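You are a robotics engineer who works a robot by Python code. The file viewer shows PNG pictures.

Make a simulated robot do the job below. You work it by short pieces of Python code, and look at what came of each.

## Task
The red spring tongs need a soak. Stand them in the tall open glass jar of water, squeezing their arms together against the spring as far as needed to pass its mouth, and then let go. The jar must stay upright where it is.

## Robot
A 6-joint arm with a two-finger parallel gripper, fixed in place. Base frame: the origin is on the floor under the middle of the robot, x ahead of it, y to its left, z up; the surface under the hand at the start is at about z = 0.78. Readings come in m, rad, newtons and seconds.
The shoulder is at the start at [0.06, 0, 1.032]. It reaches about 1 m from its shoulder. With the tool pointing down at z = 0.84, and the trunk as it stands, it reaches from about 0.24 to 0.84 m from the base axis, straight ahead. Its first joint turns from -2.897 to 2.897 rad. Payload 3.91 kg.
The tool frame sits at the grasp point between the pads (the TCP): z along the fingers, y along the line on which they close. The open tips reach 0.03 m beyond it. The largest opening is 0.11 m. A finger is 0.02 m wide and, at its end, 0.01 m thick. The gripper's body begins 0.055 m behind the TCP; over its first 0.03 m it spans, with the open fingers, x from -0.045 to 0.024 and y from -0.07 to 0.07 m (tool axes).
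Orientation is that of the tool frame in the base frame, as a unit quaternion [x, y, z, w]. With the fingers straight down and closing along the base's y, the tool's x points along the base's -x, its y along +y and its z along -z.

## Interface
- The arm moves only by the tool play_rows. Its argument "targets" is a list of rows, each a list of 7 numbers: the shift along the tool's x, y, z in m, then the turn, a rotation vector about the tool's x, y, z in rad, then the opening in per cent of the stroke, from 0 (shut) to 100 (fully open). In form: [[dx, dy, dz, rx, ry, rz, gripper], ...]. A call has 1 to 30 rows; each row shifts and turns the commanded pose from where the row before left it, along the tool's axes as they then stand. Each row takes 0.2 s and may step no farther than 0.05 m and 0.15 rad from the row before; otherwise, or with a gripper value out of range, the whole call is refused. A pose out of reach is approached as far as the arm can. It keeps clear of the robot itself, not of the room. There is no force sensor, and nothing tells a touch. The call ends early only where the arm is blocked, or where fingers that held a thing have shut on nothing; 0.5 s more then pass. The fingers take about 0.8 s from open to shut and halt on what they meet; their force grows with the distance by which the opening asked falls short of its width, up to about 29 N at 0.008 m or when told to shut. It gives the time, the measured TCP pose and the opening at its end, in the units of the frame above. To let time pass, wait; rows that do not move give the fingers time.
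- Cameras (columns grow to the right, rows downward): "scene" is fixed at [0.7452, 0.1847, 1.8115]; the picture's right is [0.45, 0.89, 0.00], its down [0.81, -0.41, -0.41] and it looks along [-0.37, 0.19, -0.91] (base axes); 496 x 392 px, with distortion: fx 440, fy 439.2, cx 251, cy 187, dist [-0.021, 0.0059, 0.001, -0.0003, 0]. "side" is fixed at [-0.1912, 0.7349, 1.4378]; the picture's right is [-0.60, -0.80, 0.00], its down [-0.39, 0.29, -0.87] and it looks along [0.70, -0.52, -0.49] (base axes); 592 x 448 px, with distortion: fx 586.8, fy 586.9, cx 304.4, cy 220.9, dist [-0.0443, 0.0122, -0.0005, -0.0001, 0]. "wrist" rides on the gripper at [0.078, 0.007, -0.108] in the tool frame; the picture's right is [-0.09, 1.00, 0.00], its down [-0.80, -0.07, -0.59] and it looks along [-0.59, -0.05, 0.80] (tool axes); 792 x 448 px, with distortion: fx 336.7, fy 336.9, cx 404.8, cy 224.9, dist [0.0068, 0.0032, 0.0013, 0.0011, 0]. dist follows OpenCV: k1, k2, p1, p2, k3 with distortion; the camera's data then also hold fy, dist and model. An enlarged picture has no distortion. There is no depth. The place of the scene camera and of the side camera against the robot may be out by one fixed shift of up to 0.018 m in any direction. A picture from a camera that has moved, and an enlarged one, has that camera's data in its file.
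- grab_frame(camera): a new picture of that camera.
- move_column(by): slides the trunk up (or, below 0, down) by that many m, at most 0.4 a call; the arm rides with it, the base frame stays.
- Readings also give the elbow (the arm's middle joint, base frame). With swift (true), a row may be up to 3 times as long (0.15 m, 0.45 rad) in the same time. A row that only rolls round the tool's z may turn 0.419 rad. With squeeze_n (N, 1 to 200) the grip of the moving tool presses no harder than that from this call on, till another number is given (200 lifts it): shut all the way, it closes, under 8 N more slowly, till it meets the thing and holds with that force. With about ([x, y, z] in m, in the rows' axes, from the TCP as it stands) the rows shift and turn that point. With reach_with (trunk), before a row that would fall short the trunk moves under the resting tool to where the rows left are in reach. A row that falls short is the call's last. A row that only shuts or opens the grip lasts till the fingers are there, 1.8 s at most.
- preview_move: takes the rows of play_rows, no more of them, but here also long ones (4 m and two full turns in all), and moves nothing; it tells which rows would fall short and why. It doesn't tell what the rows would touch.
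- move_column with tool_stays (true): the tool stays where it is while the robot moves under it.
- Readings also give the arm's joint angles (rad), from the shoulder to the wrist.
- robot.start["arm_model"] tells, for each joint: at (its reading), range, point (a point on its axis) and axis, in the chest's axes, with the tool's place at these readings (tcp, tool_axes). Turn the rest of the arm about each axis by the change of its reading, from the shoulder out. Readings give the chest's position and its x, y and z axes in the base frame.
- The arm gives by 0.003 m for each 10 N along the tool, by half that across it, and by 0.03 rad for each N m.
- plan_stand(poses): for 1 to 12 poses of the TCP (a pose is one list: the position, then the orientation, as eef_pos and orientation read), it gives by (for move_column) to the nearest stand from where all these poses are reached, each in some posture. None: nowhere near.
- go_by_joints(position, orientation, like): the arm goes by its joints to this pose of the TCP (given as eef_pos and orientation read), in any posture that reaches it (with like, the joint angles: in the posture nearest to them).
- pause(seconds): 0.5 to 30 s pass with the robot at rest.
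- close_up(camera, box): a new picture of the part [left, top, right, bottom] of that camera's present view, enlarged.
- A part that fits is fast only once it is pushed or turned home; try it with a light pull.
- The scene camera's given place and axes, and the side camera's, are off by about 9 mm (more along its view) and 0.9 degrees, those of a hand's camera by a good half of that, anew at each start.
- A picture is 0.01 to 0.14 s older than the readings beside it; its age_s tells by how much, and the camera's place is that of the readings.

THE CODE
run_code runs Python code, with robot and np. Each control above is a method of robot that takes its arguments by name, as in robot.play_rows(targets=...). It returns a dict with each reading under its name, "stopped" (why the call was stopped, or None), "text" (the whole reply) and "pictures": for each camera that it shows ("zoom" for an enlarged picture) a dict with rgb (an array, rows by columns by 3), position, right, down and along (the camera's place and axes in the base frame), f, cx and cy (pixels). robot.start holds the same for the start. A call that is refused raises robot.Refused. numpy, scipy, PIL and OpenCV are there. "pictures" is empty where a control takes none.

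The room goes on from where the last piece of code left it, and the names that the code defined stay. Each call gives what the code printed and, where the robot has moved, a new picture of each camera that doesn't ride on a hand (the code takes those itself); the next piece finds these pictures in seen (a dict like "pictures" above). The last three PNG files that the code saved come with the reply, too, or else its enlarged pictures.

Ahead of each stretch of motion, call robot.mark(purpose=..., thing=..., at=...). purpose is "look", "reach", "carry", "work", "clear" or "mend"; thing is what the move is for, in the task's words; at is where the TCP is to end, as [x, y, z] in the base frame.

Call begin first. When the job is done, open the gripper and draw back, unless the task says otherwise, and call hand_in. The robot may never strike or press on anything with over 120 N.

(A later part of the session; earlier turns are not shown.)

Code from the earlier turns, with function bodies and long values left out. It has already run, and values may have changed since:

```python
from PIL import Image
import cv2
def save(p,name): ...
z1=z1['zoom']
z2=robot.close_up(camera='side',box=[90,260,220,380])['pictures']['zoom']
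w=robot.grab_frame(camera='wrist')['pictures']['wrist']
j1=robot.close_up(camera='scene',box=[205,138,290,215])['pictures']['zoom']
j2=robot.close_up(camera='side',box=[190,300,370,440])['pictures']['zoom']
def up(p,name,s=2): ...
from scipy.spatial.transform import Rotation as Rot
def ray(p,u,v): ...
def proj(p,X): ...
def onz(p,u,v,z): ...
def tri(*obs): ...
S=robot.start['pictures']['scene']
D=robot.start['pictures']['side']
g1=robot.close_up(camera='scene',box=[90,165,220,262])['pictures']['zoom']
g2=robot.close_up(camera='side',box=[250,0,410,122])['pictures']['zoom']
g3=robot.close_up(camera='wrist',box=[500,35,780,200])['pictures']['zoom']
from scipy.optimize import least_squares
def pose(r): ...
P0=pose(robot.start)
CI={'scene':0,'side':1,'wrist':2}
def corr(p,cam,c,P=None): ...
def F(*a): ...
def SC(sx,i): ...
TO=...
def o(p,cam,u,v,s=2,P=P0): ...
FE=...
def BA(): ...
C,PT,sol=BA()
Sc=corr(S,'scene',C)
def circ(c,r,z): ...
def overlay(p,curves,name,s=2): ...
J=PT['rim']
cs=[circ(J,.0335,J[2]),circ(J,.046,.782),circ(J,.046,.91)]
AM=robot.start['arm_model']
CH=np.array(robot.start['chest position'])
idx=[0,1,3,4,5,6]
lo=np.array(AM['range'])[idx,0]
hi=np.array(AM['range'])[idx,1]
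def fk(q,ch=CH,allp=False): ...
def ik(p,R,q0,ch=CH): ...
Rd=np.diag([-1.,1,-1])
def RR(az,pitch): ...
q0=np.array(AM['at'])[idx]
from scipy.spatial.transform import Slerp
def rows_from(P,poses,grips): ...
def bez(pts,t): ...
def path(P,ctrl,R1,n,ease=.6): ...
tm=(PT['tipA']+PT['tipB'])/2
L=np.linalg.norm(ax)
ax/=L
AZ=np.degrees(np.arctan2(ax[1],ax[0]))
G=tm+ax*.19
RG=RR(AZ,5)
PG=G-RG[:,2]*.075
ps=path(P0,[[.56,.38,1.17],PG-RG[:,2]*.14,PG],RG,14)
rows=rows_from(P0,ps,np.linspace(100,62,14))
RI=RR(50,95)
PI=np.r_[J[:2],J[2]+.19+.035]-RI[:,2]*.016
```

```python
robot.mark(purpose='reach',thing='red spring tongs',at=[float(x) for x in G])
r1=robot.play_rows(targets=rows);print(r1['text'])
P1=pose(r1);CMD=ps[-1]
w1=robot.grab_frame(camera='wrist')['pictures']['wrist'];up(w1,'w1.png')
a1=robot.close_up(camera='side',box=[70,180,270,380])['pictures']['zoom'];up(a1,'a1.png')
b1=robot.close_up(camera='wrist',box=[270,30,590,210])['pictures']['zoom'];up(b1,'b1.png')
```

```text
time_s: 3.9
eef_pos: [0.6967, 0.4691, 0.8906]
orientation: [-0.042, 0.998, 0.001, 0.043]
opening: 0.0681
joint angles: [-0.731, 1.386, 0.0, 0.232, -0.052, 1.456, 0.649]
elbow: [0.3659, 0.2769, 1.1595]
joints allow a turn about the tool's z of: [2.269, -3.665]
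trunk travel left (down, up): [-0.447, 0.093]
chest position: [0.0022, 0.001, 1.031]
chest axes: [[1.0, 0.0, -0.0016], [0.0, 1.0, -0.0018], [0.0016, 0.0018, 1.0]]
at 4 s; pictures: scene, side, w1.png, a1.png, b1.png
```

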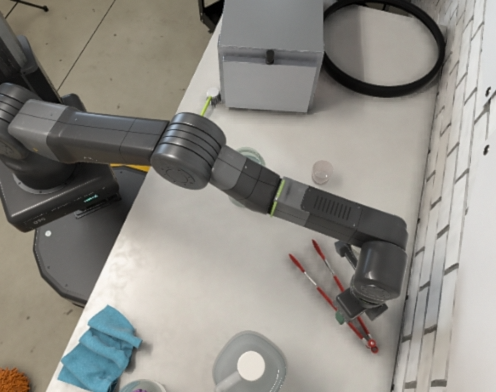

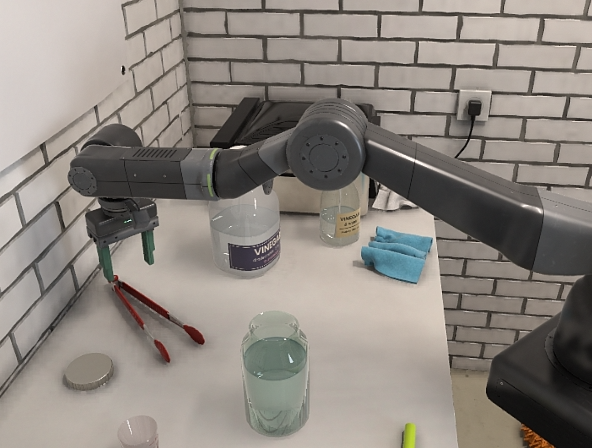

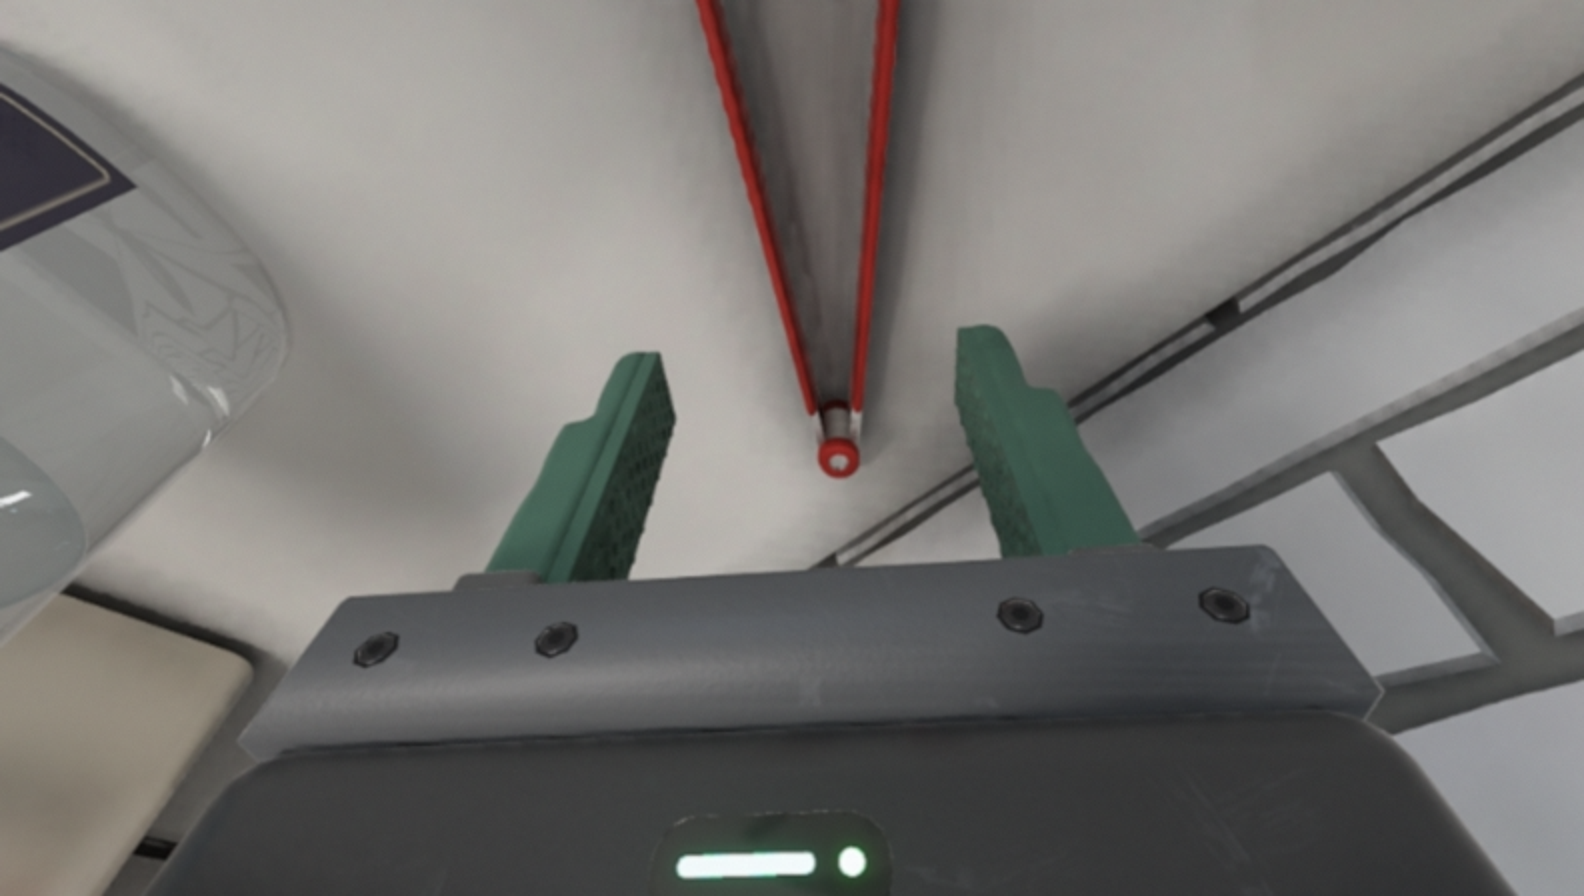

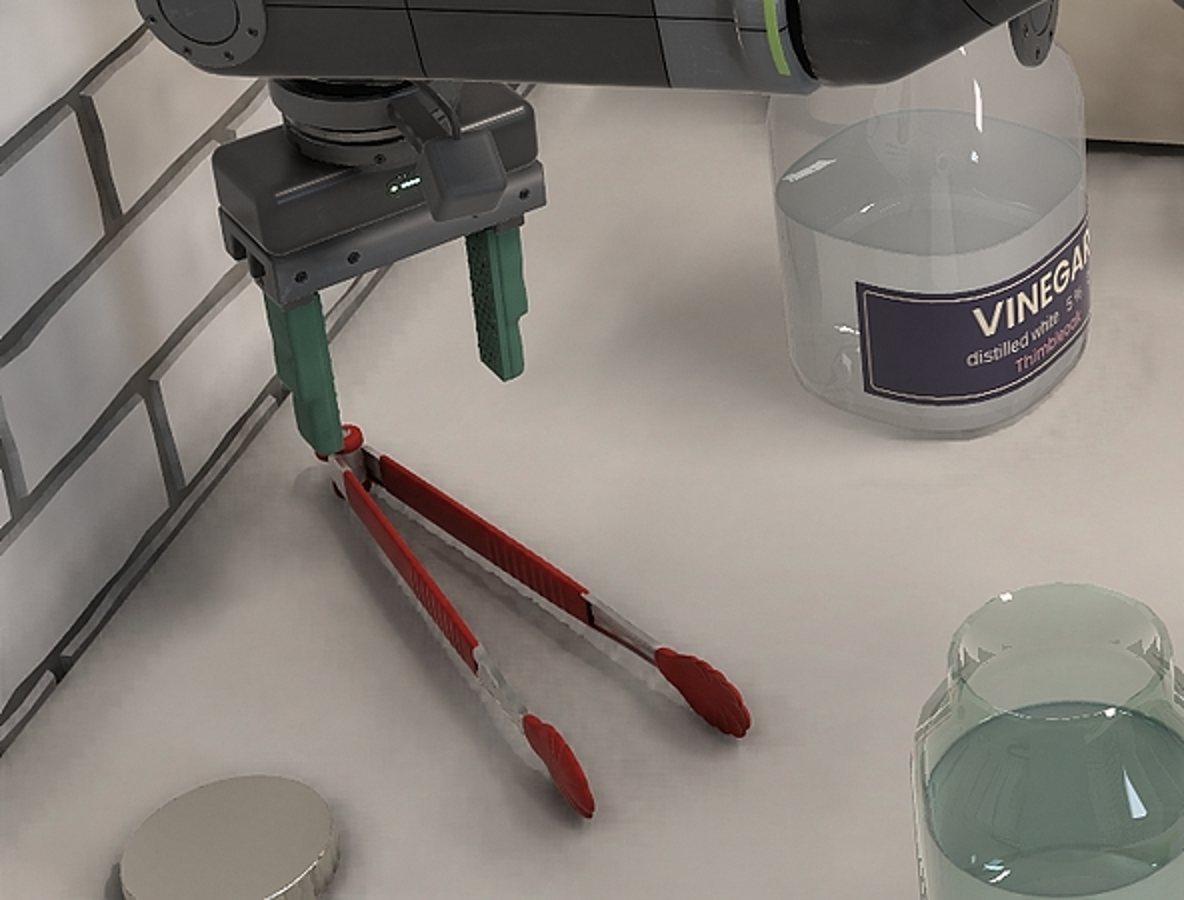

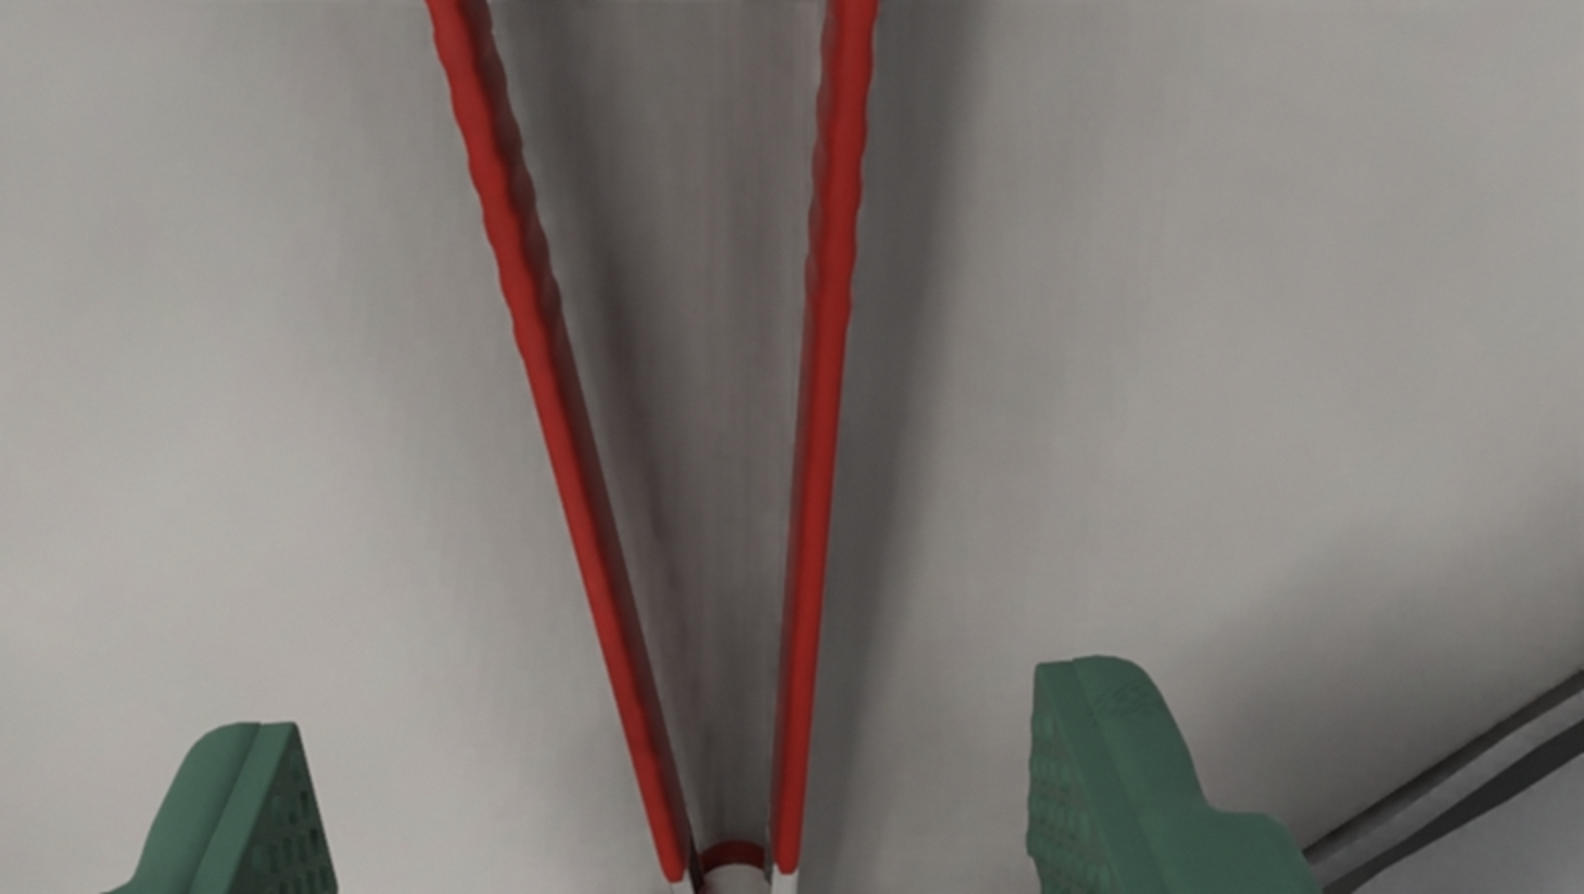

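```python
h=.0681/2
TO+=[(a1,'side',P1,F(.01,-h,.03),252.5,190.5,1.5),(a1,'side',P1,F(-.01,-h,.03),240.5,181.5,1.5),(a1,'side',P1,F(.01,h,.03),171.5,225,1.5),
(a1,'side',P1,SC(1,0),150.5,138,1),(a1,'side',P1,SC(1,1),176.5,128.5,1),(a1,'side',P1,SC(1,3),261.5,97,1),
(b1,'wrist',P1,F(.01,h,.03),518,331.5,3),(b1,'wrist',P1,F(.01,-h,.03),148.5,361,3)]
FE['hinge'].append(o(w1,'wrist',419.3,230.3,1,P1))
FE['endA']=[o(z1,'scene',306,306,1.5),o(z2,'side',177,81),o(b1,'wrist',338,440,2,P1)]
FE['endB']=[o(z1,'scene',323,294,1.5),o(z2,'side',147,95),o(b1,'wrist',394,436,2,P1)]
C,PT,sol=BA()
bc=corr(b1,'wrist',C,P1)
for u,v in[(428,2),(878,2),(540,420),(843,420),(665,870),(799,865)]:print(onz(bc,u/2,v/2,PT['endA'][2]))
wc=corr(w1,'wrist',C,P1)
print('wall foot',tri((wc,1205/2,314/2),(corr(a1,'side',C),68/2,678/2)))
c1=robot.close_up(camera='scene',box=[310,270,400,360])['pictures']['zoom']
overlay(corr(c1,'scene',C),[np.array([P1[0]+P1[1]@np.array([a,b,.03]) for a in(-.01,.01) for b in(-h,-h-.01,h)])],'c1.png')
```

```text
rms 0.5944270896165192 max 3.2170345462414023
[[-0.0015  0.0022 -0.0193]
 [ 0.0234  0.0128 -0.0048]
 [-0.0008 -0.0005  0.0079]
 [-0.0011 -0.013   0.0026]
 [ 0.0019  0.0009 -0.001 ]
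 [ 0.0099  0.0054  0.0043]
 [-0.006   0.004  -0.0022]] [ 0.0231  0.0456  0.025  -0.0633]
rim [0.3218 0.4073 0.947 ] [0.0016 0.0014 0.0018]
hinge [0.7729 0.4791 0.8095] [0.0021 0.0007 0.0021]
tipA [0.5169 0.4231 0.7922] [0.0017 0.0012 0.0025]
tipB [0.5109 0.4895 0.7931] [0.0017 0.0013 0.0025]
neckA [0.5717 0.4316 0.7979] [0.0018 0.0011 0.0022]
neckB [0.5668 0.4883 0.7983] [0.0019 0.0012 0.0022]
gripA [0.6156 0.4398 0.8014] [0.0018 0.001  0.0019]
gripB [0.6119 0.4879 0.8022] [0.0018 0.0009 0.0019]
lid [0.5718 0.6004 0.7941] [0.0019 0.0013 0.0024]
cap [0.7041 0.2214 1.0289] [0.0019 0.0015 0.0024]
endA [0.7559 0.4693 0.8034] [0.0021 0.0007 0.0022]
endB [0.7545 0.4858 0.8031] [0.0021 0.0006 0.0023]
[0.644  0.445  0.8034]
[0.6442 0.4902 0.8034]
[0.6873 0.4537 0.8034]
[0.6875 0.4893 0.8034]
[0.7541 0.4679 0.8034]
[0.7533 0.4871 0.8034]
wall foot (array([0.7342, 0.6147, 0.7695]), [0.0011, 0.0011])
at 4 s; pictures: c1.png
```

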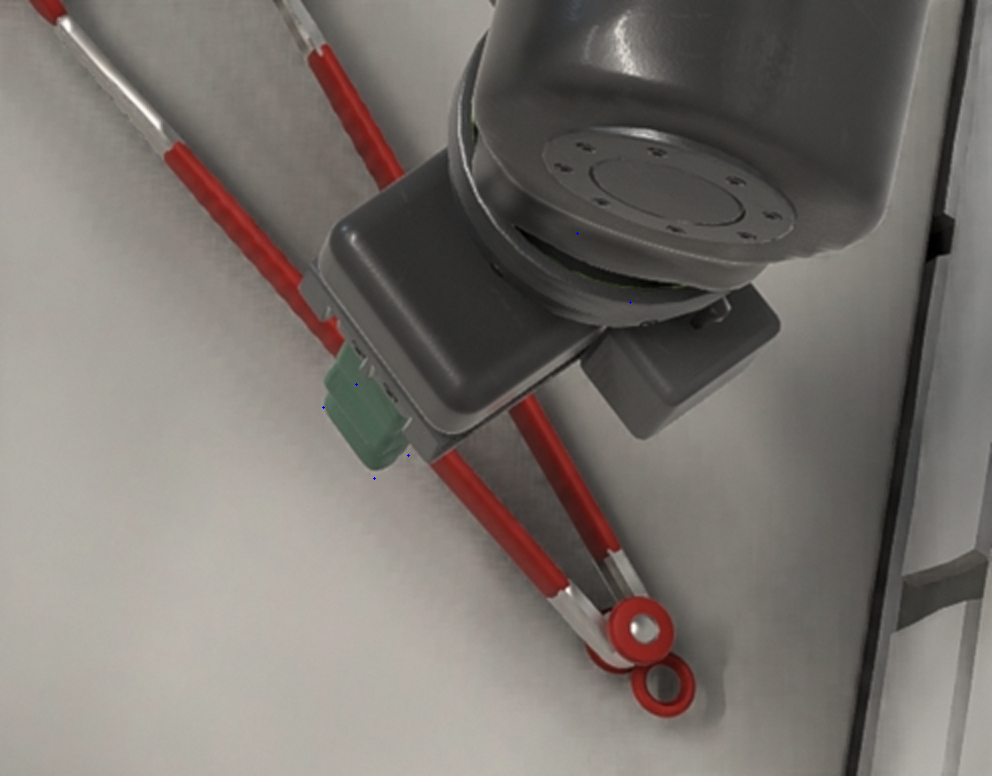

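```python
tm=(PT['tipA']+PT['tipB'])/2;ax=PT['hinge']-tm;ax[2]=0;L=np.linalg.norm(ax);ax/=L
AZ=np.degrees(np.arctan2(ax[1],ax[0]))
G=tm+ax*.19;G[2]=.8125;RG=RR(AZ,5);print(L,AZ,G)
ps=path(CMD,[G],RG,5)
rows=rows_from(CMD,ps,[60,57,54,52,50])+[[0,0,0,0,0,0,g] for g in(38,28,18,0)]
print(robot.preview_move(targets=rows)['text'])
robot.mark(purpose='reach',thing='red spring tongs',at=[float(x) for x in G])
r2=robot.play_rows(targets=rows);print(r2['text'])
P2=pose(r2);CMD=ps[-1]
w2=robot.grab_frame(camera='wrist')['pictures']['wrist'];up(w2,'w2.png')
a2=robot.close_up(camera='side',box=[80,240,240,380])['pictures']['zoom'];up(a2,'a2.png')
c2=robot.close_up(camera='scene',box=[270,220,410,370])['pictures']['zoom'];up(c2,'c2.png')
```

```text
0.26001824236298415 5.041475453422687 [0.7032 0.473  0.8125]
every row is in reach
time_s: 7.8
eef_pos: [0.7007, 0.472, 0.8126]
orientation: [-0.047, 0.998, 0.001, 0.043]
opening: 0.0127
joint angles: [-0.73, 1.501, 0.0, 0.197, -0.056, 1.372, 0.646]
elbow: [0.3755, 0.2842, 1.1115]
joints allow a turn about the tool's z of: [2.269, -3.665]
trunk travel left (down, up): [-0.447, 0.093]
chest position: [0.0023, 0.0011, 1.031]
chest axes: [[1.0, 0.0, -0.0018], [0.0, 1.0, -0.0019], [0.0018, 0.0019, 1.0]]
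at 8 s; pictures: scene, side, w2.png, a2.png, c2.png
```

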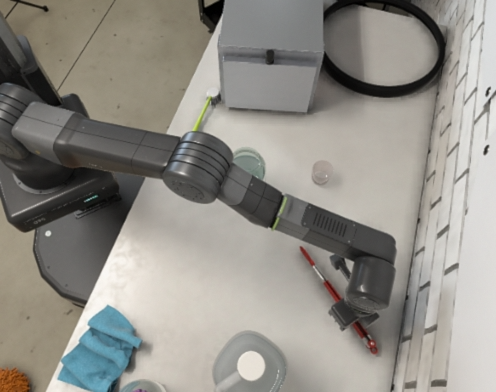

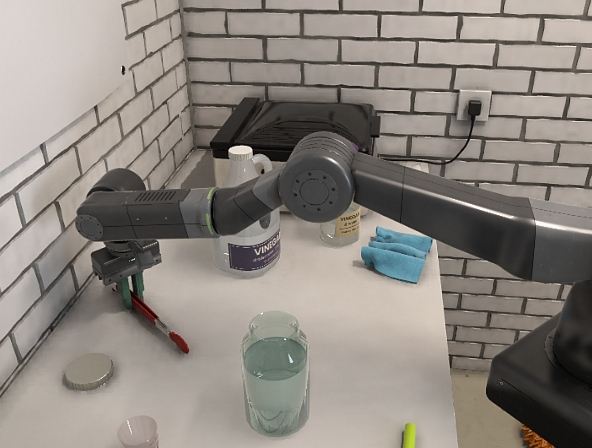

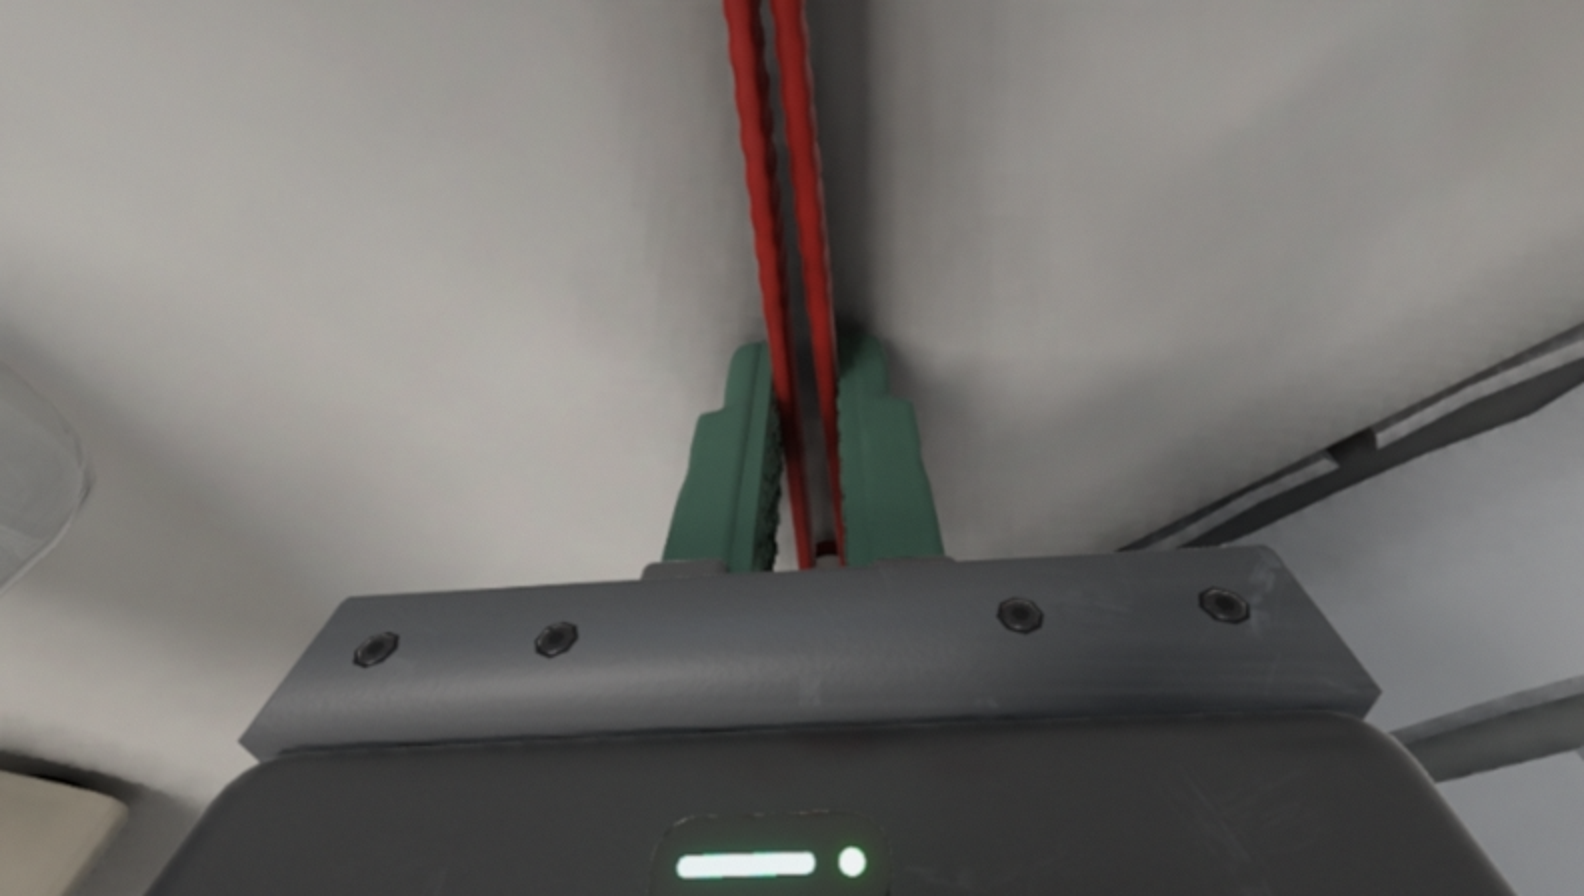

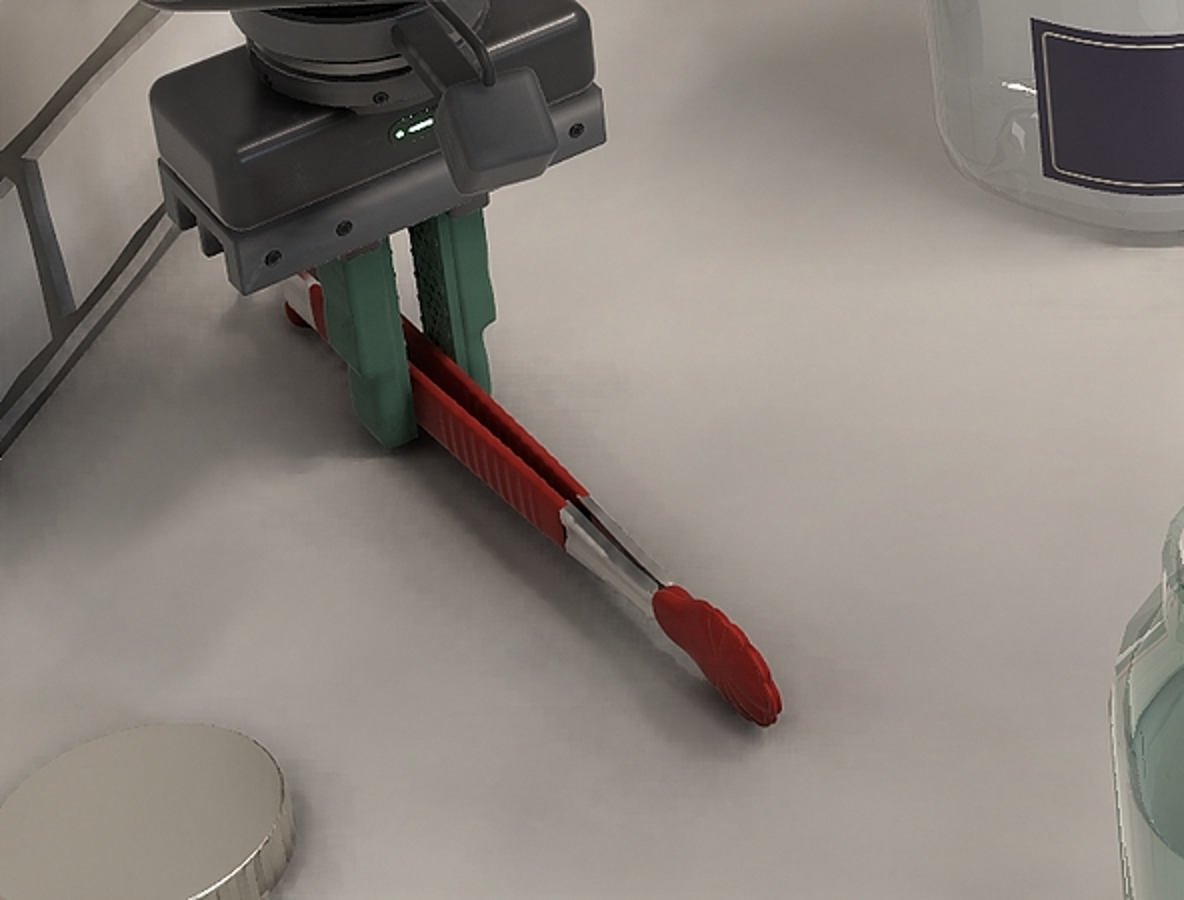

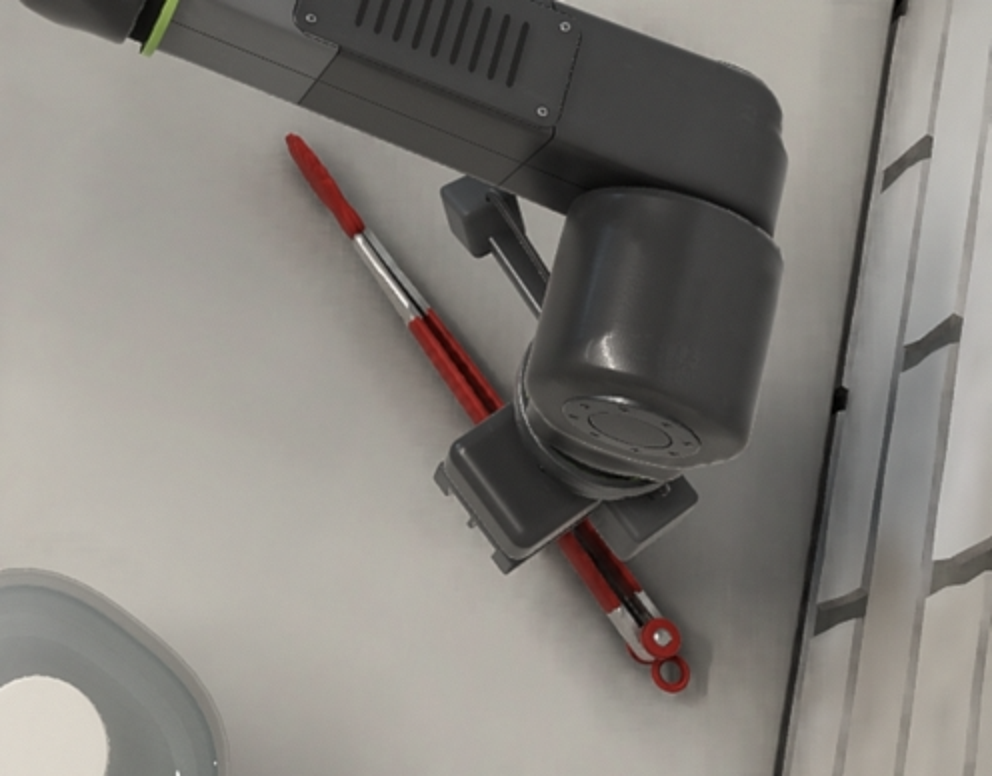

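```python
tip=tri((corr(a2,'side',C),773/2,719/2),(corr(c2,'scene',C),289/2,136/2));print(tip)
tipT=P2[1].T@(tip[0]-P2[0]);hg=onz(corr(c2,'scene',C),661/2,637/2,.8095);hg[2]=.793;hgT=P2[1].T@(hg-P2[0]);print(tipT,hgT)
endT=hgT+np.array([-.025,0,0])
def detJ(q):
    p,R=fk(q);Jm=[]
    for i in range(6):
        d=q.copy();d[i]+=1e-5;a,b=fk(d);Jm.append(np.r_[a-p,Rot.from_matrix(b@R.T).as_rotvec()]/1e-5)
    return np.linalg.det(np.array(Jm))
def rep(q):
    p,R=fk(q);tp=p+R@tipT;e=p+R@endT
    print(q.round(2),p.round(3),'tip',tp.round(3),'jar',round(np.linalg.norm(tp[:2]-J[:2]),3),'wall',round((1.341-e[:2].sum())/1.414,3),'det',round(detJ(q),4))
J=PT['rim'];q2=np.array(r2['joint angles'])[idx]
RI=RR(45,95);PI=J+[0,0,.035]-RI@tipT
M=np.array([.53,.425,1.125]);RM=RR(22,42)
ps=path(CMD,[G+[-.005,-.003,.13],[.64,.44,1.07],M],RM,12)
# hold orientation at first so that the tips rise off the counter
sl=Slerp([0,1],Rot.from_matrix([RG,RM]))
ps=[(p,sl(np.clip((p[2]-.86)/(M[2]-.86),0,1)**1.5).as_matrix()) for p,_ in ps]
q=q2
for p,R in ps:
    q,e=ik(p,R,q);rep(q)
qb,e=ik(PI,RI,np.array([-1,0,2.2,0,-1.3,0.]));print('joints')
for t in np.linspace(.1,1,10):rep(q+(qb-q)*t)
print('down');qq=qb
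for dz in np.linspace(0,.2,6):
    qq,e=ik(PI-[0,0,dz],RI,qq);rep(qq)
rows=rows_from(CMD,ps,0);print([round(np.linalg.norm(r[:3]),3) for r in rows],[round(np.linalg.norm(r[3:6]),3) for r in rows])
print(robot.preview_move(targets=rows)['text'])
print(robot.preview_move(targets=rows_from(CMD,ps+path(ps[-1],[PI],RI,10)+[(PI-[0,0,.2],RI)],0))['text'])
```

```text
(array([0.5124, 0.4553, 0.7908]), [0.0, 0.0])
[0.1902 0.0011 0.0055] [-0.0708  0.0006  0.0258]
[-0.73  1.49  0.17 -0.05  1.41  0.65] [0.702 0.472 0.83 ] tip [0.514 0.457 0.808] jar 0.198 wall 0.042 det 0.0488
[-0.73  1.45  0.2  -0.05  1.42  0.65] [0.7   0.471 0.856] tip [0.511 0.456 0.834] jar 0.195 wall 0.045 det 0.0519
[-0.74  1.37  0.29 -0.06  1.4   0.65] [0.694 0.469 0.887] tip [0.507 0.451 0.861] jar 0.19 wall 0.05 det 0.0597
[-0.75  1.26  0.43 -0.09  1.32  0.64] [0.686 0.465 0.923] tip [0.5   0.443 0.887] jar 0.182 wall 0.057 det 0.0699
[-0.76  1.14  0.59 -0.13  1.21  0.64] [0.673 0.46  0.96 ] tip [0.491 0.433 0.91 ] jar 0.171 wall 0.067 det 0.0767
[-0.78  1.02  0.75 -0.18  1.09  0.65] [0.656 0.453 0.997] tip [0.481 0.421 0.931] jar 0.159 wall 0.081 det 0.078
[-0.81  0.9   0.91 -0.25  0.97  0.67] [0.635 0.447 1.031] tip [0.468 0.409 0.948] jar 0.147 wall 0.099 det 0.074
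[-0.83  0.8   1.06 -0.32  0.86  0.71] [0.612 0.441 1.061] tip [0.455 0.398 0.963] jar 0.134 wall 0.119 det 0.0666
[-0.86  0.7   1.19 -0.41  0.76  0.77] [0.588 0.435 1.085] tip [0.441 0.389 0.974] jar 0.12 wall 0.141 det 0.0582
[-0.89  0.63  1.3  -0.5   0.69  0.85] [0.565 0.43  1.104] tip [0.426 0.382 0.983] jar 0.107 wall 0.161 det 0.051
[-0.91  0.57  1.38 -0.59  0.64  0.92] [0.545 0.427 1.117] tip [0.412 0.377 0.99 ] jar 0.095 wall 0.179 det 0.0457
[-0.93  0.54  1.43 -0.64  0.62  0.98] [0.53  0.425 1.125] tip [0.402 0.374 0.994] jar 0.087 wall 0.191 det 0.0426
joints
[-0.98  0.51  1.49 -0.51  0.46  0.83] [0.491 0.455 1.116] tip [0.37  0.393 0.983] jar 0.05 wall 0.195 det 0.031
[-1.02  0.48  1.56 -0.37  0.3   0.68] [0.453 0.478 1.114] tip [0.342 0.413 0.973] jar 0.021 wall 0.206 det 0.0195
[-1.06  0.45  1.62 -0.23  0.14  0.53] [0.417 0.495 1.118] tip [0.319 0.433 0.967] jar 0.026 wall 0.224 det 0.0086
[-1.1   0.42  1.68 -0.1  -0.01  0.38] [0.386 0.504 1.125] tip [0.3   0.452 0.964] jar 0.049 wall 0.247 det -0.0012
[-1.15  0.39  1.74  0.04 -0.17  0.23] [0.361 0.504 1.135] tip [0.288 0.467 0.963] jar 0.069 wall 0.273 det -0.0096
[-1.19  0.36  1.8   0.18 -0.33  0.08] [0.341 0.497 1.146] tip [0.283 0.477 0.966] jar 0.08 wall 0.302 det -0.0164
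[-1.23  0.33  1.87  0.31 -0.49 -0.07] [0.327 0.482 1.156] tip [0.284 0.478 0.97 ] jar 0.08 wall 0.333 det -0.0213
[-1.28  0.3   1.93  0.45 -0.65 -0.22] [0.317 0.459 1.164] tip [0.293 0.468 0.975] jar 0.068 wall 0.367 det -0.0243
[-1.32  0.27  1.99  0.59 -0.81 -0.37] [0.311 0.428 1.169] tip [0.306 0.445 0.979] jar 0.041 wall 0.401 det -0.0255
[-1.36  0.24  2.05  0.72 -0.97 -0.52] [0.307 0.391 1.171] tip [0.322 0.407 0.982] jar 0.0 wall 0.438 det -0.0251
down
[-1.36  0.24  2.05  0.72 -0.97 -0.52] [0.307 0.391 1.171] tip [0.322 0.407 0.982] jar 0.0 wall 0.438 det -0.0251
[-1.37  0.37  2.1   0.67 -1.1  -0.4 ] [0.307 0.391 1.131] tip [0.322 0.407 0.942] jar 0.0 wall 0.438 det -0.026
[-1.38  0.51  2.13  0.63 -1.24 -0.29] [0.307 0.391 1.091] tip [0.322 0.407 0.902] jar 0.0 wall 0.438 det -0.0269
[-1.38  0.66  2.14  0.61 -1.38 -0.19] [0.307 0.391 1.051] tip [0.322 0.407 0.862] jar 0.0 wall 0.438 det -0.0277
[-1.38  0.81  2.14  0.6  -1.5  -0.11] [0.307 0.391 1.011] tip [0.322 0.407 0.822] jar 0.0 wall 0.438 det -0.0287
[-1.38  0.96  2.11  0.6  -1.6  -0.04] [0.307 0.391 0.971] tip [0.322 0.407 0.782] jar 0.0 wall 0.438 det -0.03
[np.float64(0.018), np.float64(0.026), np.float64(0.032), np.float64(0.037), np.float64(0.04), np.float64(0.041), np.float64(0.04), np.float64(0.038), np.float64(0.035), np.float64(0.03), np.float64(0.024), np.float64(0.017)] [np.float64(0.0), np.float64(0.0), np.float64(0.023), np.float64(0.058), np.float64(0.083), np.float64(0.098), np.float64(0.104), np.float64(0.1), np.float64(0.088), np.float64(0.071), np.float64(0.051), np.float64(0.031)]
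every row is in reach
would fall short: row 20, 21, 22, 23 (row 20: joint 4, 6 at its end (1 is at the shoulder); short by 0.01 m and 0.052 rad; another posture of the arm reaches the last pose; with reach_with the robot looks for a place from which the rows are in reach)
at 8 s; pictures: scene, side
```

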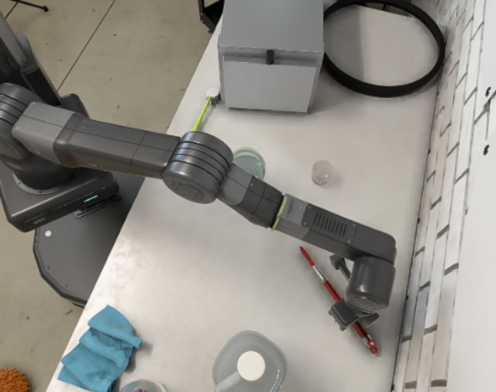

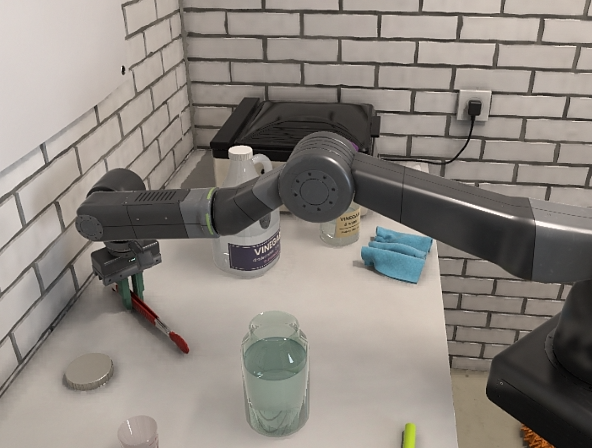

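```python
def plan(M,azM,piM,azI,hI,show=True):
    RI=RR(azI,94.6);PI=J+[0,0,hI]-RI@tipT;M=np.array(M);RM=RR(azM,piM)
    ps=path(CMD,[G+[-.005,-.003,.14],M+[.07,.025,-.10],M],RM,12)
    sl=Slerp([0,1],Rot.from_matrix([RG,RM]))
    ps=[(p,sl(np.clip((p[2]-.86)/(M[2]-.86),0,1)**1.3).as_matrix()) for p,_ in ps]
    q=q2
    for i,(p,R) in enumerate(ps):
        q,e=ik(p,R,q)
        if i%2:rep(q)
    qb,e=ik(PI,RI,np.array([-1,0,2.2,0,-1.3,0.]));print('joints')
    for t in np.linspace(.125,1,8):rep(q+(qb-q)*t)
    qq,e=ik(PI-[0,0,.165+hI],RI,qb);rep(qq);print()
    return ps,PI,RI,qb
A=plan([.575,.41,1.15],25,35,55,.05)
B=plan([.57,.41,1.15],28,38,65,.05)
```

```text
[-0.73  1.45  0.2  -0.05  1.43  0.65] [0.7   0.471 0.858] tip [0.511 0.455 0.836] jar 0.196 wall 0.045 det 0.0517
[-0.74  1.26  0.42 -0.08  1.32  0.62] [0.688 0.463 0.924] tip [0.502 0.439 0.888] jar 0.183 wall 0.055 det 0.0695
[-0.76  1.05  0.69 -0.14  1.16  0.59] [0.663 0.45  0.996] tip [0.486 0.413 0.938] jar 0.164 wall 0.077 det 0.0788
[-0.79  0.84  0.92 -0.2   1.01  0.56] [0.631 0.433 1.063] tip [0.466 0.384 0.981] jar 0.146 wall 0.109 det 0.0753
[-0.82  0.68  1.09 -0.27  0.89  0.55] [0.598 0.419 1.117] tip [0.448 0.36  1.015] jar 0.135 wall 0.142 det 0.0664
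[-0.84  0.58  1.19 -0.31  0.82  0.55] [0.575 0.41  1.15 ] tip [0.436 0.346 1.036] jar 0.13 wall 0.164 det 0.0597
joints
[-0.89  0.53  1.3  -0.22  0.62  0.44] [0.535 0.445 1.144] tip [0.414 0.373 1.017] jar 0.098 wall 0.168 det 0.0453
[-0.94  0.48  1.42 -0.13  0.41  0.34] [0.493 0.47  1.144] tip [0.39  0.398 1.   ] jar 0.069 wall 0.184 det 0.0293
[-1.    0.43  1.53 -0.04  0.2   0.23] [0.452 0.484 1.147] tip [0.368 0.421 0.989] jar 0.048 wall 0.21 det 0.0135
[-1.05  0.38  1.65  0.05 -0.01  0.12] [0.414 0.487 1.153] tip [0.347 0.438 0.982] jar 0.04 wall 0.245 det -0.0004
[-1.1   0.33  1.76  0.14 -0.22  0.01] [0.381 0.479 1.162] tip [0.332 0.447 0.981] jar 0.041 wall 0.286 det -0.0113
[-1.16  0.29  1.87  0.23 -0.43 -0.09] [0.352 0.459 1.17 ] tip [0.322 0.446 0.983] jar 0.039 wall 0.332 det -0.0184
[-1.21  0.24  1.99  0.32 -0.63 -0.2 ] [0.329 0.429 1.179] tip [0.318 0.433 0.989] jar 0.026 wall 0.382 det -0.0214
[-1.26  0.19  2.1   0.41 -0.84 -0.31] [0.311 0.39  1.186] tip [0.322 0.407 0.997] jar 0.0 wall 0.435 det -0.0209
[-1.27  0.98  2.18  0.31 -1.67  0.01] [0.311 0.39  0.971] tip [0.322 0.407 0.782] jar 0.0 wall 0.435 det -0.0262

[-0.73  1.45  0.2  -0.05  1.43  0.65] [0.7   0.471 0.858] tip [0.511 0.455 0.836] jar 0.195 wall 0.045 det 0.0519
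[-0.74  1.25  0.44 -0.09  1.3   0.62] [0.687 0.463 0.924] tip [0.502 0.438 0.887] jar 0.182 wall 0.056 det 0.0706
[-0.76  1.03  0.72 -0.14  1.12  0.58] [0.661 0.45  0.996] tip [0.485 0.41  0.934] jar 0.164 wall 0.078 det 0.0786
[-0.79  0.82  0.97 -0.21  0.94  0.55] [0.627 0.433 1.063] tip [0.466 0.38  0.975] jar 0.147 wall 0.111 det 0.0722
[-0.82  0.65  1.15 -0.28  0.81  0.53] [0.593 0.419 1.117] tip [0.45  0.356 1.008] jar 0.138 wall 0.145 det 0.061
[-0.84  0.55  1.25 -0.32  0.73  0.53] [0.57 0.41 1.15] tip [0.44  0.342 1.029] jar 0.135 wall 0.168 det 0.0531
joints
[-0.88  0.51  1.37 -0.28  0.53  0.46] [0.54  0.432 1.145] tip [0.428 0.36  1.01 ] jar 0.116 wall 0.175 det 0.0381
[-0.91  0.47  1.48 -0.24  0.33  0.39] [0.507 0.449 1.143] tip [0.413 0.378 0.994] jar 0.096 wall 0.191 det 0.0225
[-0.95  0.42  1.59 -0.2   0.13  0.33] [0.473 0.458 1.145] tip [0.397 0.394 0.983] jar 0.076 wall 0.216 det 0.0077
[-0.99  0.38  1.71 -0.16 -0.07  0.26] [0.439 0.459 1.149] tip [0.38  0.407 0.976] jar 0.058 wall 0.248 det -0.0048
[-1.02  0.34  1.82 -0.12 -0.28  0.2 ] [0.405 0.453 1.156] tip [0.363 0.416 0.974] jar 0.042 wall 0.287 det -0.0142
[-1.06  0.29  1.94 -0.08 -0.48  0.13] [0.373 0.439 1.165] tip [0.347 0.419 0.977] jar 0.028 wall 0.332 det -0.0198
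[-1.1   0.25  2.05 -0.04 -0.68  0.07] [0.342 0.417 1.175] tip [0.333 0.417 0.985] jar 0.015 wall 0.382 det -0.0217
[-1.13  0.21  2.16 -0.   -0.88  0.  ] [0.314 0.388 1.186] tip [0.322 0.407 0.997] jar 0.0 wall 0.435 det -0.0205
[-1.13  0.99  2.23 -0.   -1.73  0.  ] [0.314 0.388 0.971] tip [0.322 0.407 0.782] jar 0.0 wall 0.435 det -0.0242
at 8 s; pictures: none, as the robot has not moved
```

```python
ps,PI,RI,qb=A
rows=rows_from(CMD,ps,0)
pv=robot.preview_move(targets=rows)['text'];print(pv,max(np.linalg.norm(r[:3]) for r in rows),max(np.linalg.norm(r[3:6]) for r in rows))
assert 'every row is in reach' in pv
robot.mark(purpose='carry',thing='red spring tongs',at=[float(x) for x in PI])
r3=robot.play_rows(targets=rows);print(r3['text'])
P3=pose(r3);CMD=ps[-1]
def look(cam,X,half,name,marks):
    base=corr(S if cam=='scene' else D,cam,C);u,v=proj(base,X)[0];H,W=base['rgb'].shape[:2]
    box=[int(max(0,u-half)),int(max(0,v-half)),int(min(W,u+half)),int(min(H,v+half))]
    z=robot.close_up(camera=cam,box=box)['pictures']['zoom'];overlay(corr(z,cam,C),marks,name);return z
mk=[np.array([P3[0]+P3[1]@tipT,P3[0]+P3[1]@hgT])]
a3=look('side',mk[0].mean(0),110,'a3.png',mk);c3=look('scene',mk[0].mean(0),100,'c3.png',mk)
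```

```text
every row is in reach 0.039037338228975475 0.0799899000164395
time_s: 10.7
eef_pos: [0.5749, 0.4098, 1.1504]
orientation: [-0.207, 0.931, 0.064, 0.292]
opening: 0.0127
joint angles: [-0.838, 0.576, 0.0, 1.189, -0.305, 0.829, 0.543]
elbow: [0.1884, 0.143, 1.4178]
joints allow a turn about the tool's z of: [2.443, -3.491]
trunk travel left (down, up): [-0.447, 0.093]
chest position: [0.0017, 0.002, 1.0307]
chest axes: [[1.0, 0.0, -0.0009], [0.0, 1.0, -0.0013], [0.0009, 0.0013, 1.0]]
at 11 s; pictures: scene, side, a3.png, c3.png
```

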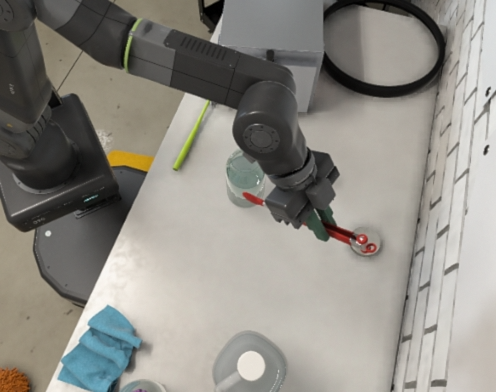

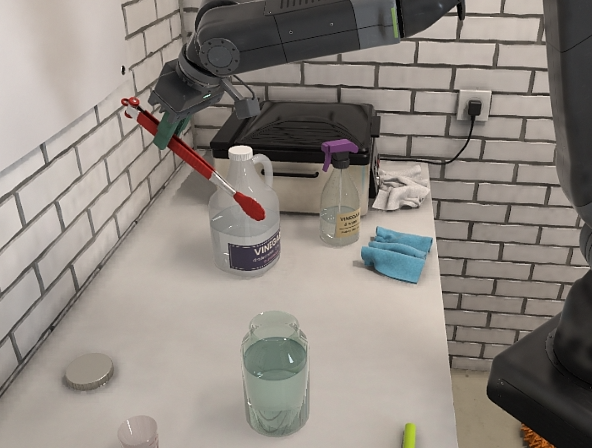

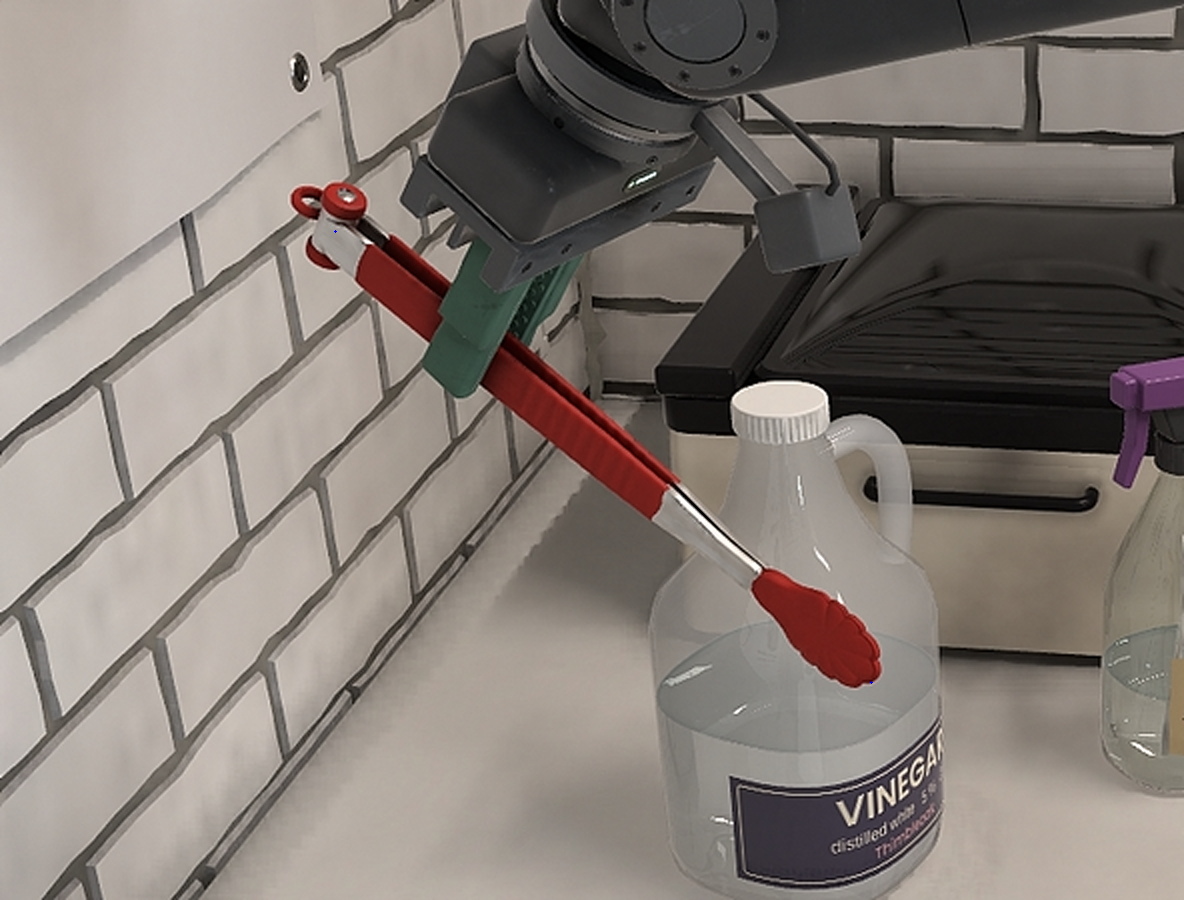

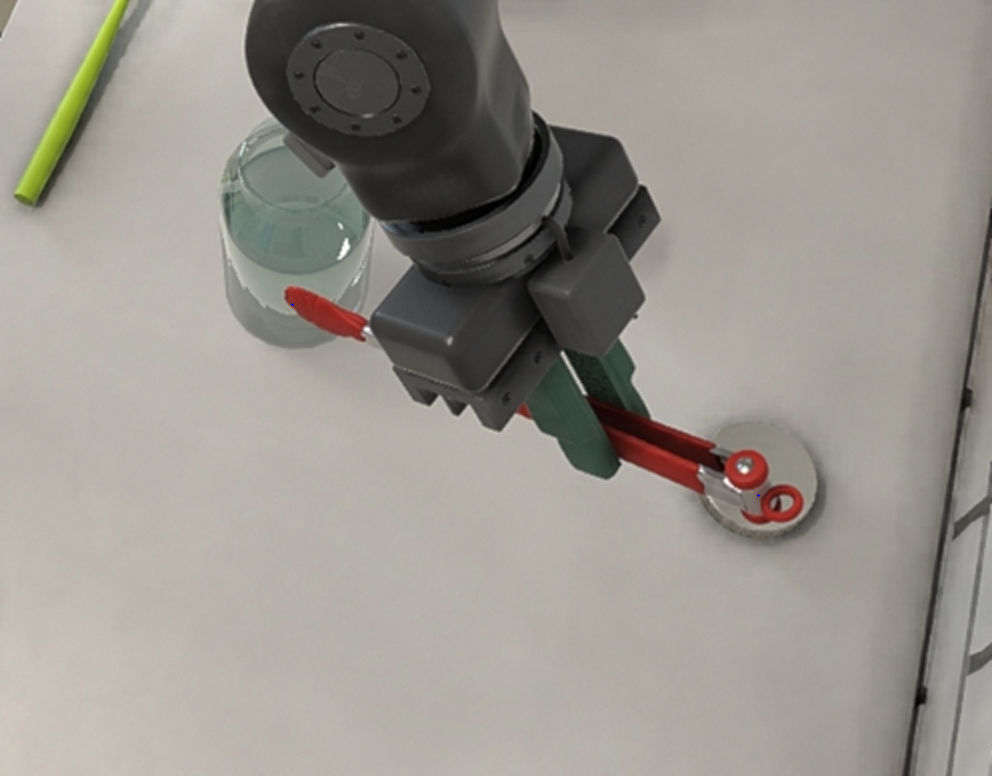

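```python
like=[float(x) for x in np.insert(qb,2,0)]
r4=robot.go_by_joints(position=[float(x) for x in PI],orientation=[float(x) for x in Rot.from_matrix(RI).as_quat()],like=like);print(r4['text'],PI,like)
P4=pose(r4);CMD=(PI,RI)
mk=[np.array([P4[0]+P4[1]@tipT,P4[0]+P4[1]@hgT]),circ(J,.0335,J[2])[::3]]
a4=look('side',J+[0,0,.13],150,'a4.png',mk);c4=look('scene',J+[0,0,.13],85,'c4.png',mk)
a4b=look('side',J+[0,0,.04],55,'a4b.png',mk)
```

```text
Traceback (most recent call last):
  File "code14", line 3, in <module>
    r4=robot.go_by_joints(position=[float(x) for x in PI],orientation=[float(x) for x in Rot.from_matrix(RI).as_quat()],like=like);print(r4['text'],PI,like)
Refused: it found no way there; nothing moved
at 11 s; pictures: scene, side
```

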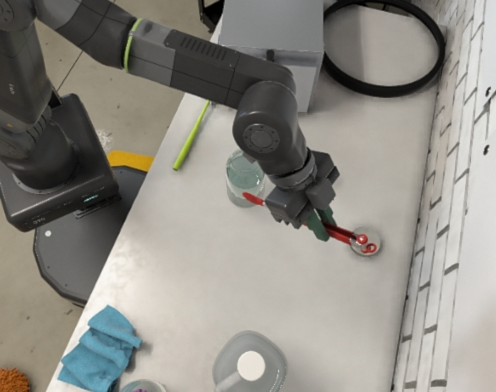

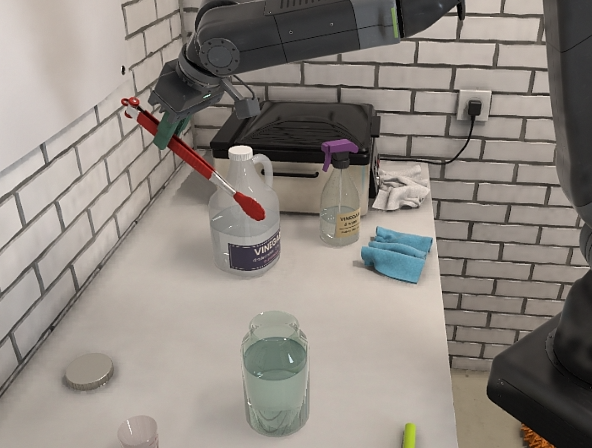

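```python
def pl(p,R):return [float(x) for x in np.r_[p,Rot.from_matrix(R).as_quat()]]
print(PI,like,Rot.from_matrix(RI).as_quat())
for az in(-20,0,15,30,45,55,65,80,100,120,140):
    R=RR(az,94.6);p=J+[0,0,.05]-R@tipT
    a=robot.plan_stand(poses=[pl(p,R)])['text'];b=robot.plan_stand(poses=[pl(p-[0,0,.215],R)])['text']
    print(az,'|',a,'|',b,'|',robot.preview_move(targets=rows_from(CMD,path(CMD,[p],R,10,0)+[(p-[0,0,d],R) for d in(.05,.1,.15,.215)],0))['text'])
```

```text
[0.3108 0.3897 1.1861] [-1.2648367185791396, 0.18689588889768005, 0.0, 2.100306958300179, 0.4125120065977033, -0.8431126702722437, -0.3079748611421316] [-0.3131  0.6015  0.3393  0.6519]
-20 | by: 0.0 | by: 0.0 | every row is in reach
0 | by: 0.0 | by: 0.0 | every row is in reach
15 | by: 0.0 | by: 0.0 | would fall short: row 14 (row 14: joint 6 at its end (1 is at the shoulder); short by 0.041 m and 0.0 rad; another posture of the arm reaches the last pose; with reach_with the robot looks for a place from which the rows are in reach)
30 | by: 0.0 | by: 0.0 | would fall short: row 13, 14 (row 13: joint 6 at its end (1 is at the shoulder); short by 0.021 m and 0.0 rad; another posture of the arm reaches the last pose; with reach_with the robot looks for a place from which the rows are in reach)
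45 | by: 0.0 | by: 0.0 | would fall short: row 8, 9, 10, 11, 12, 13, 14 (row 8: joint 4 at its end (1 is at the shoulder); short by 0.008 m and 0.052 rad; another posture of the arm reaches the last pose; with reach_with the robot looks for a place from which the rows are in reach)
55 | by: 0.0 | by: 0.0 | would fall short: row 5, 6, 7, 8, 9, 10, 11, 12, 13, 14 (row 5: the arm can't take that pose from this posture; short by 0.025 m and 0.105 rad; another posture of the arm reaches the last pose; with reach_with the robot looks for a place from which the rows are in reach)
65 | by: 0.0 | by: 0.0 | would fall short: row 4, 5, 6, 7, 8, 9, 10, 11, 12, 13, 14 (row 4: the arm can't take that pose from this posture; short by 0.007 m and 0.035 rad; another posture of the arm reaches the last pose; with reach_with the robot looks for a place from which the rows are in reach)
80 | by: 0.0 | by: 0.0 | every row is in reach
100 | by: 0.0 | by: 0.0 | every row is in reach
120 | by: 0.0 | by: 0.0 | every row is in reach
140 | by: 0.0 | by: 0.0 | every row is in reach
at 11 s; pictures: scene, side
```

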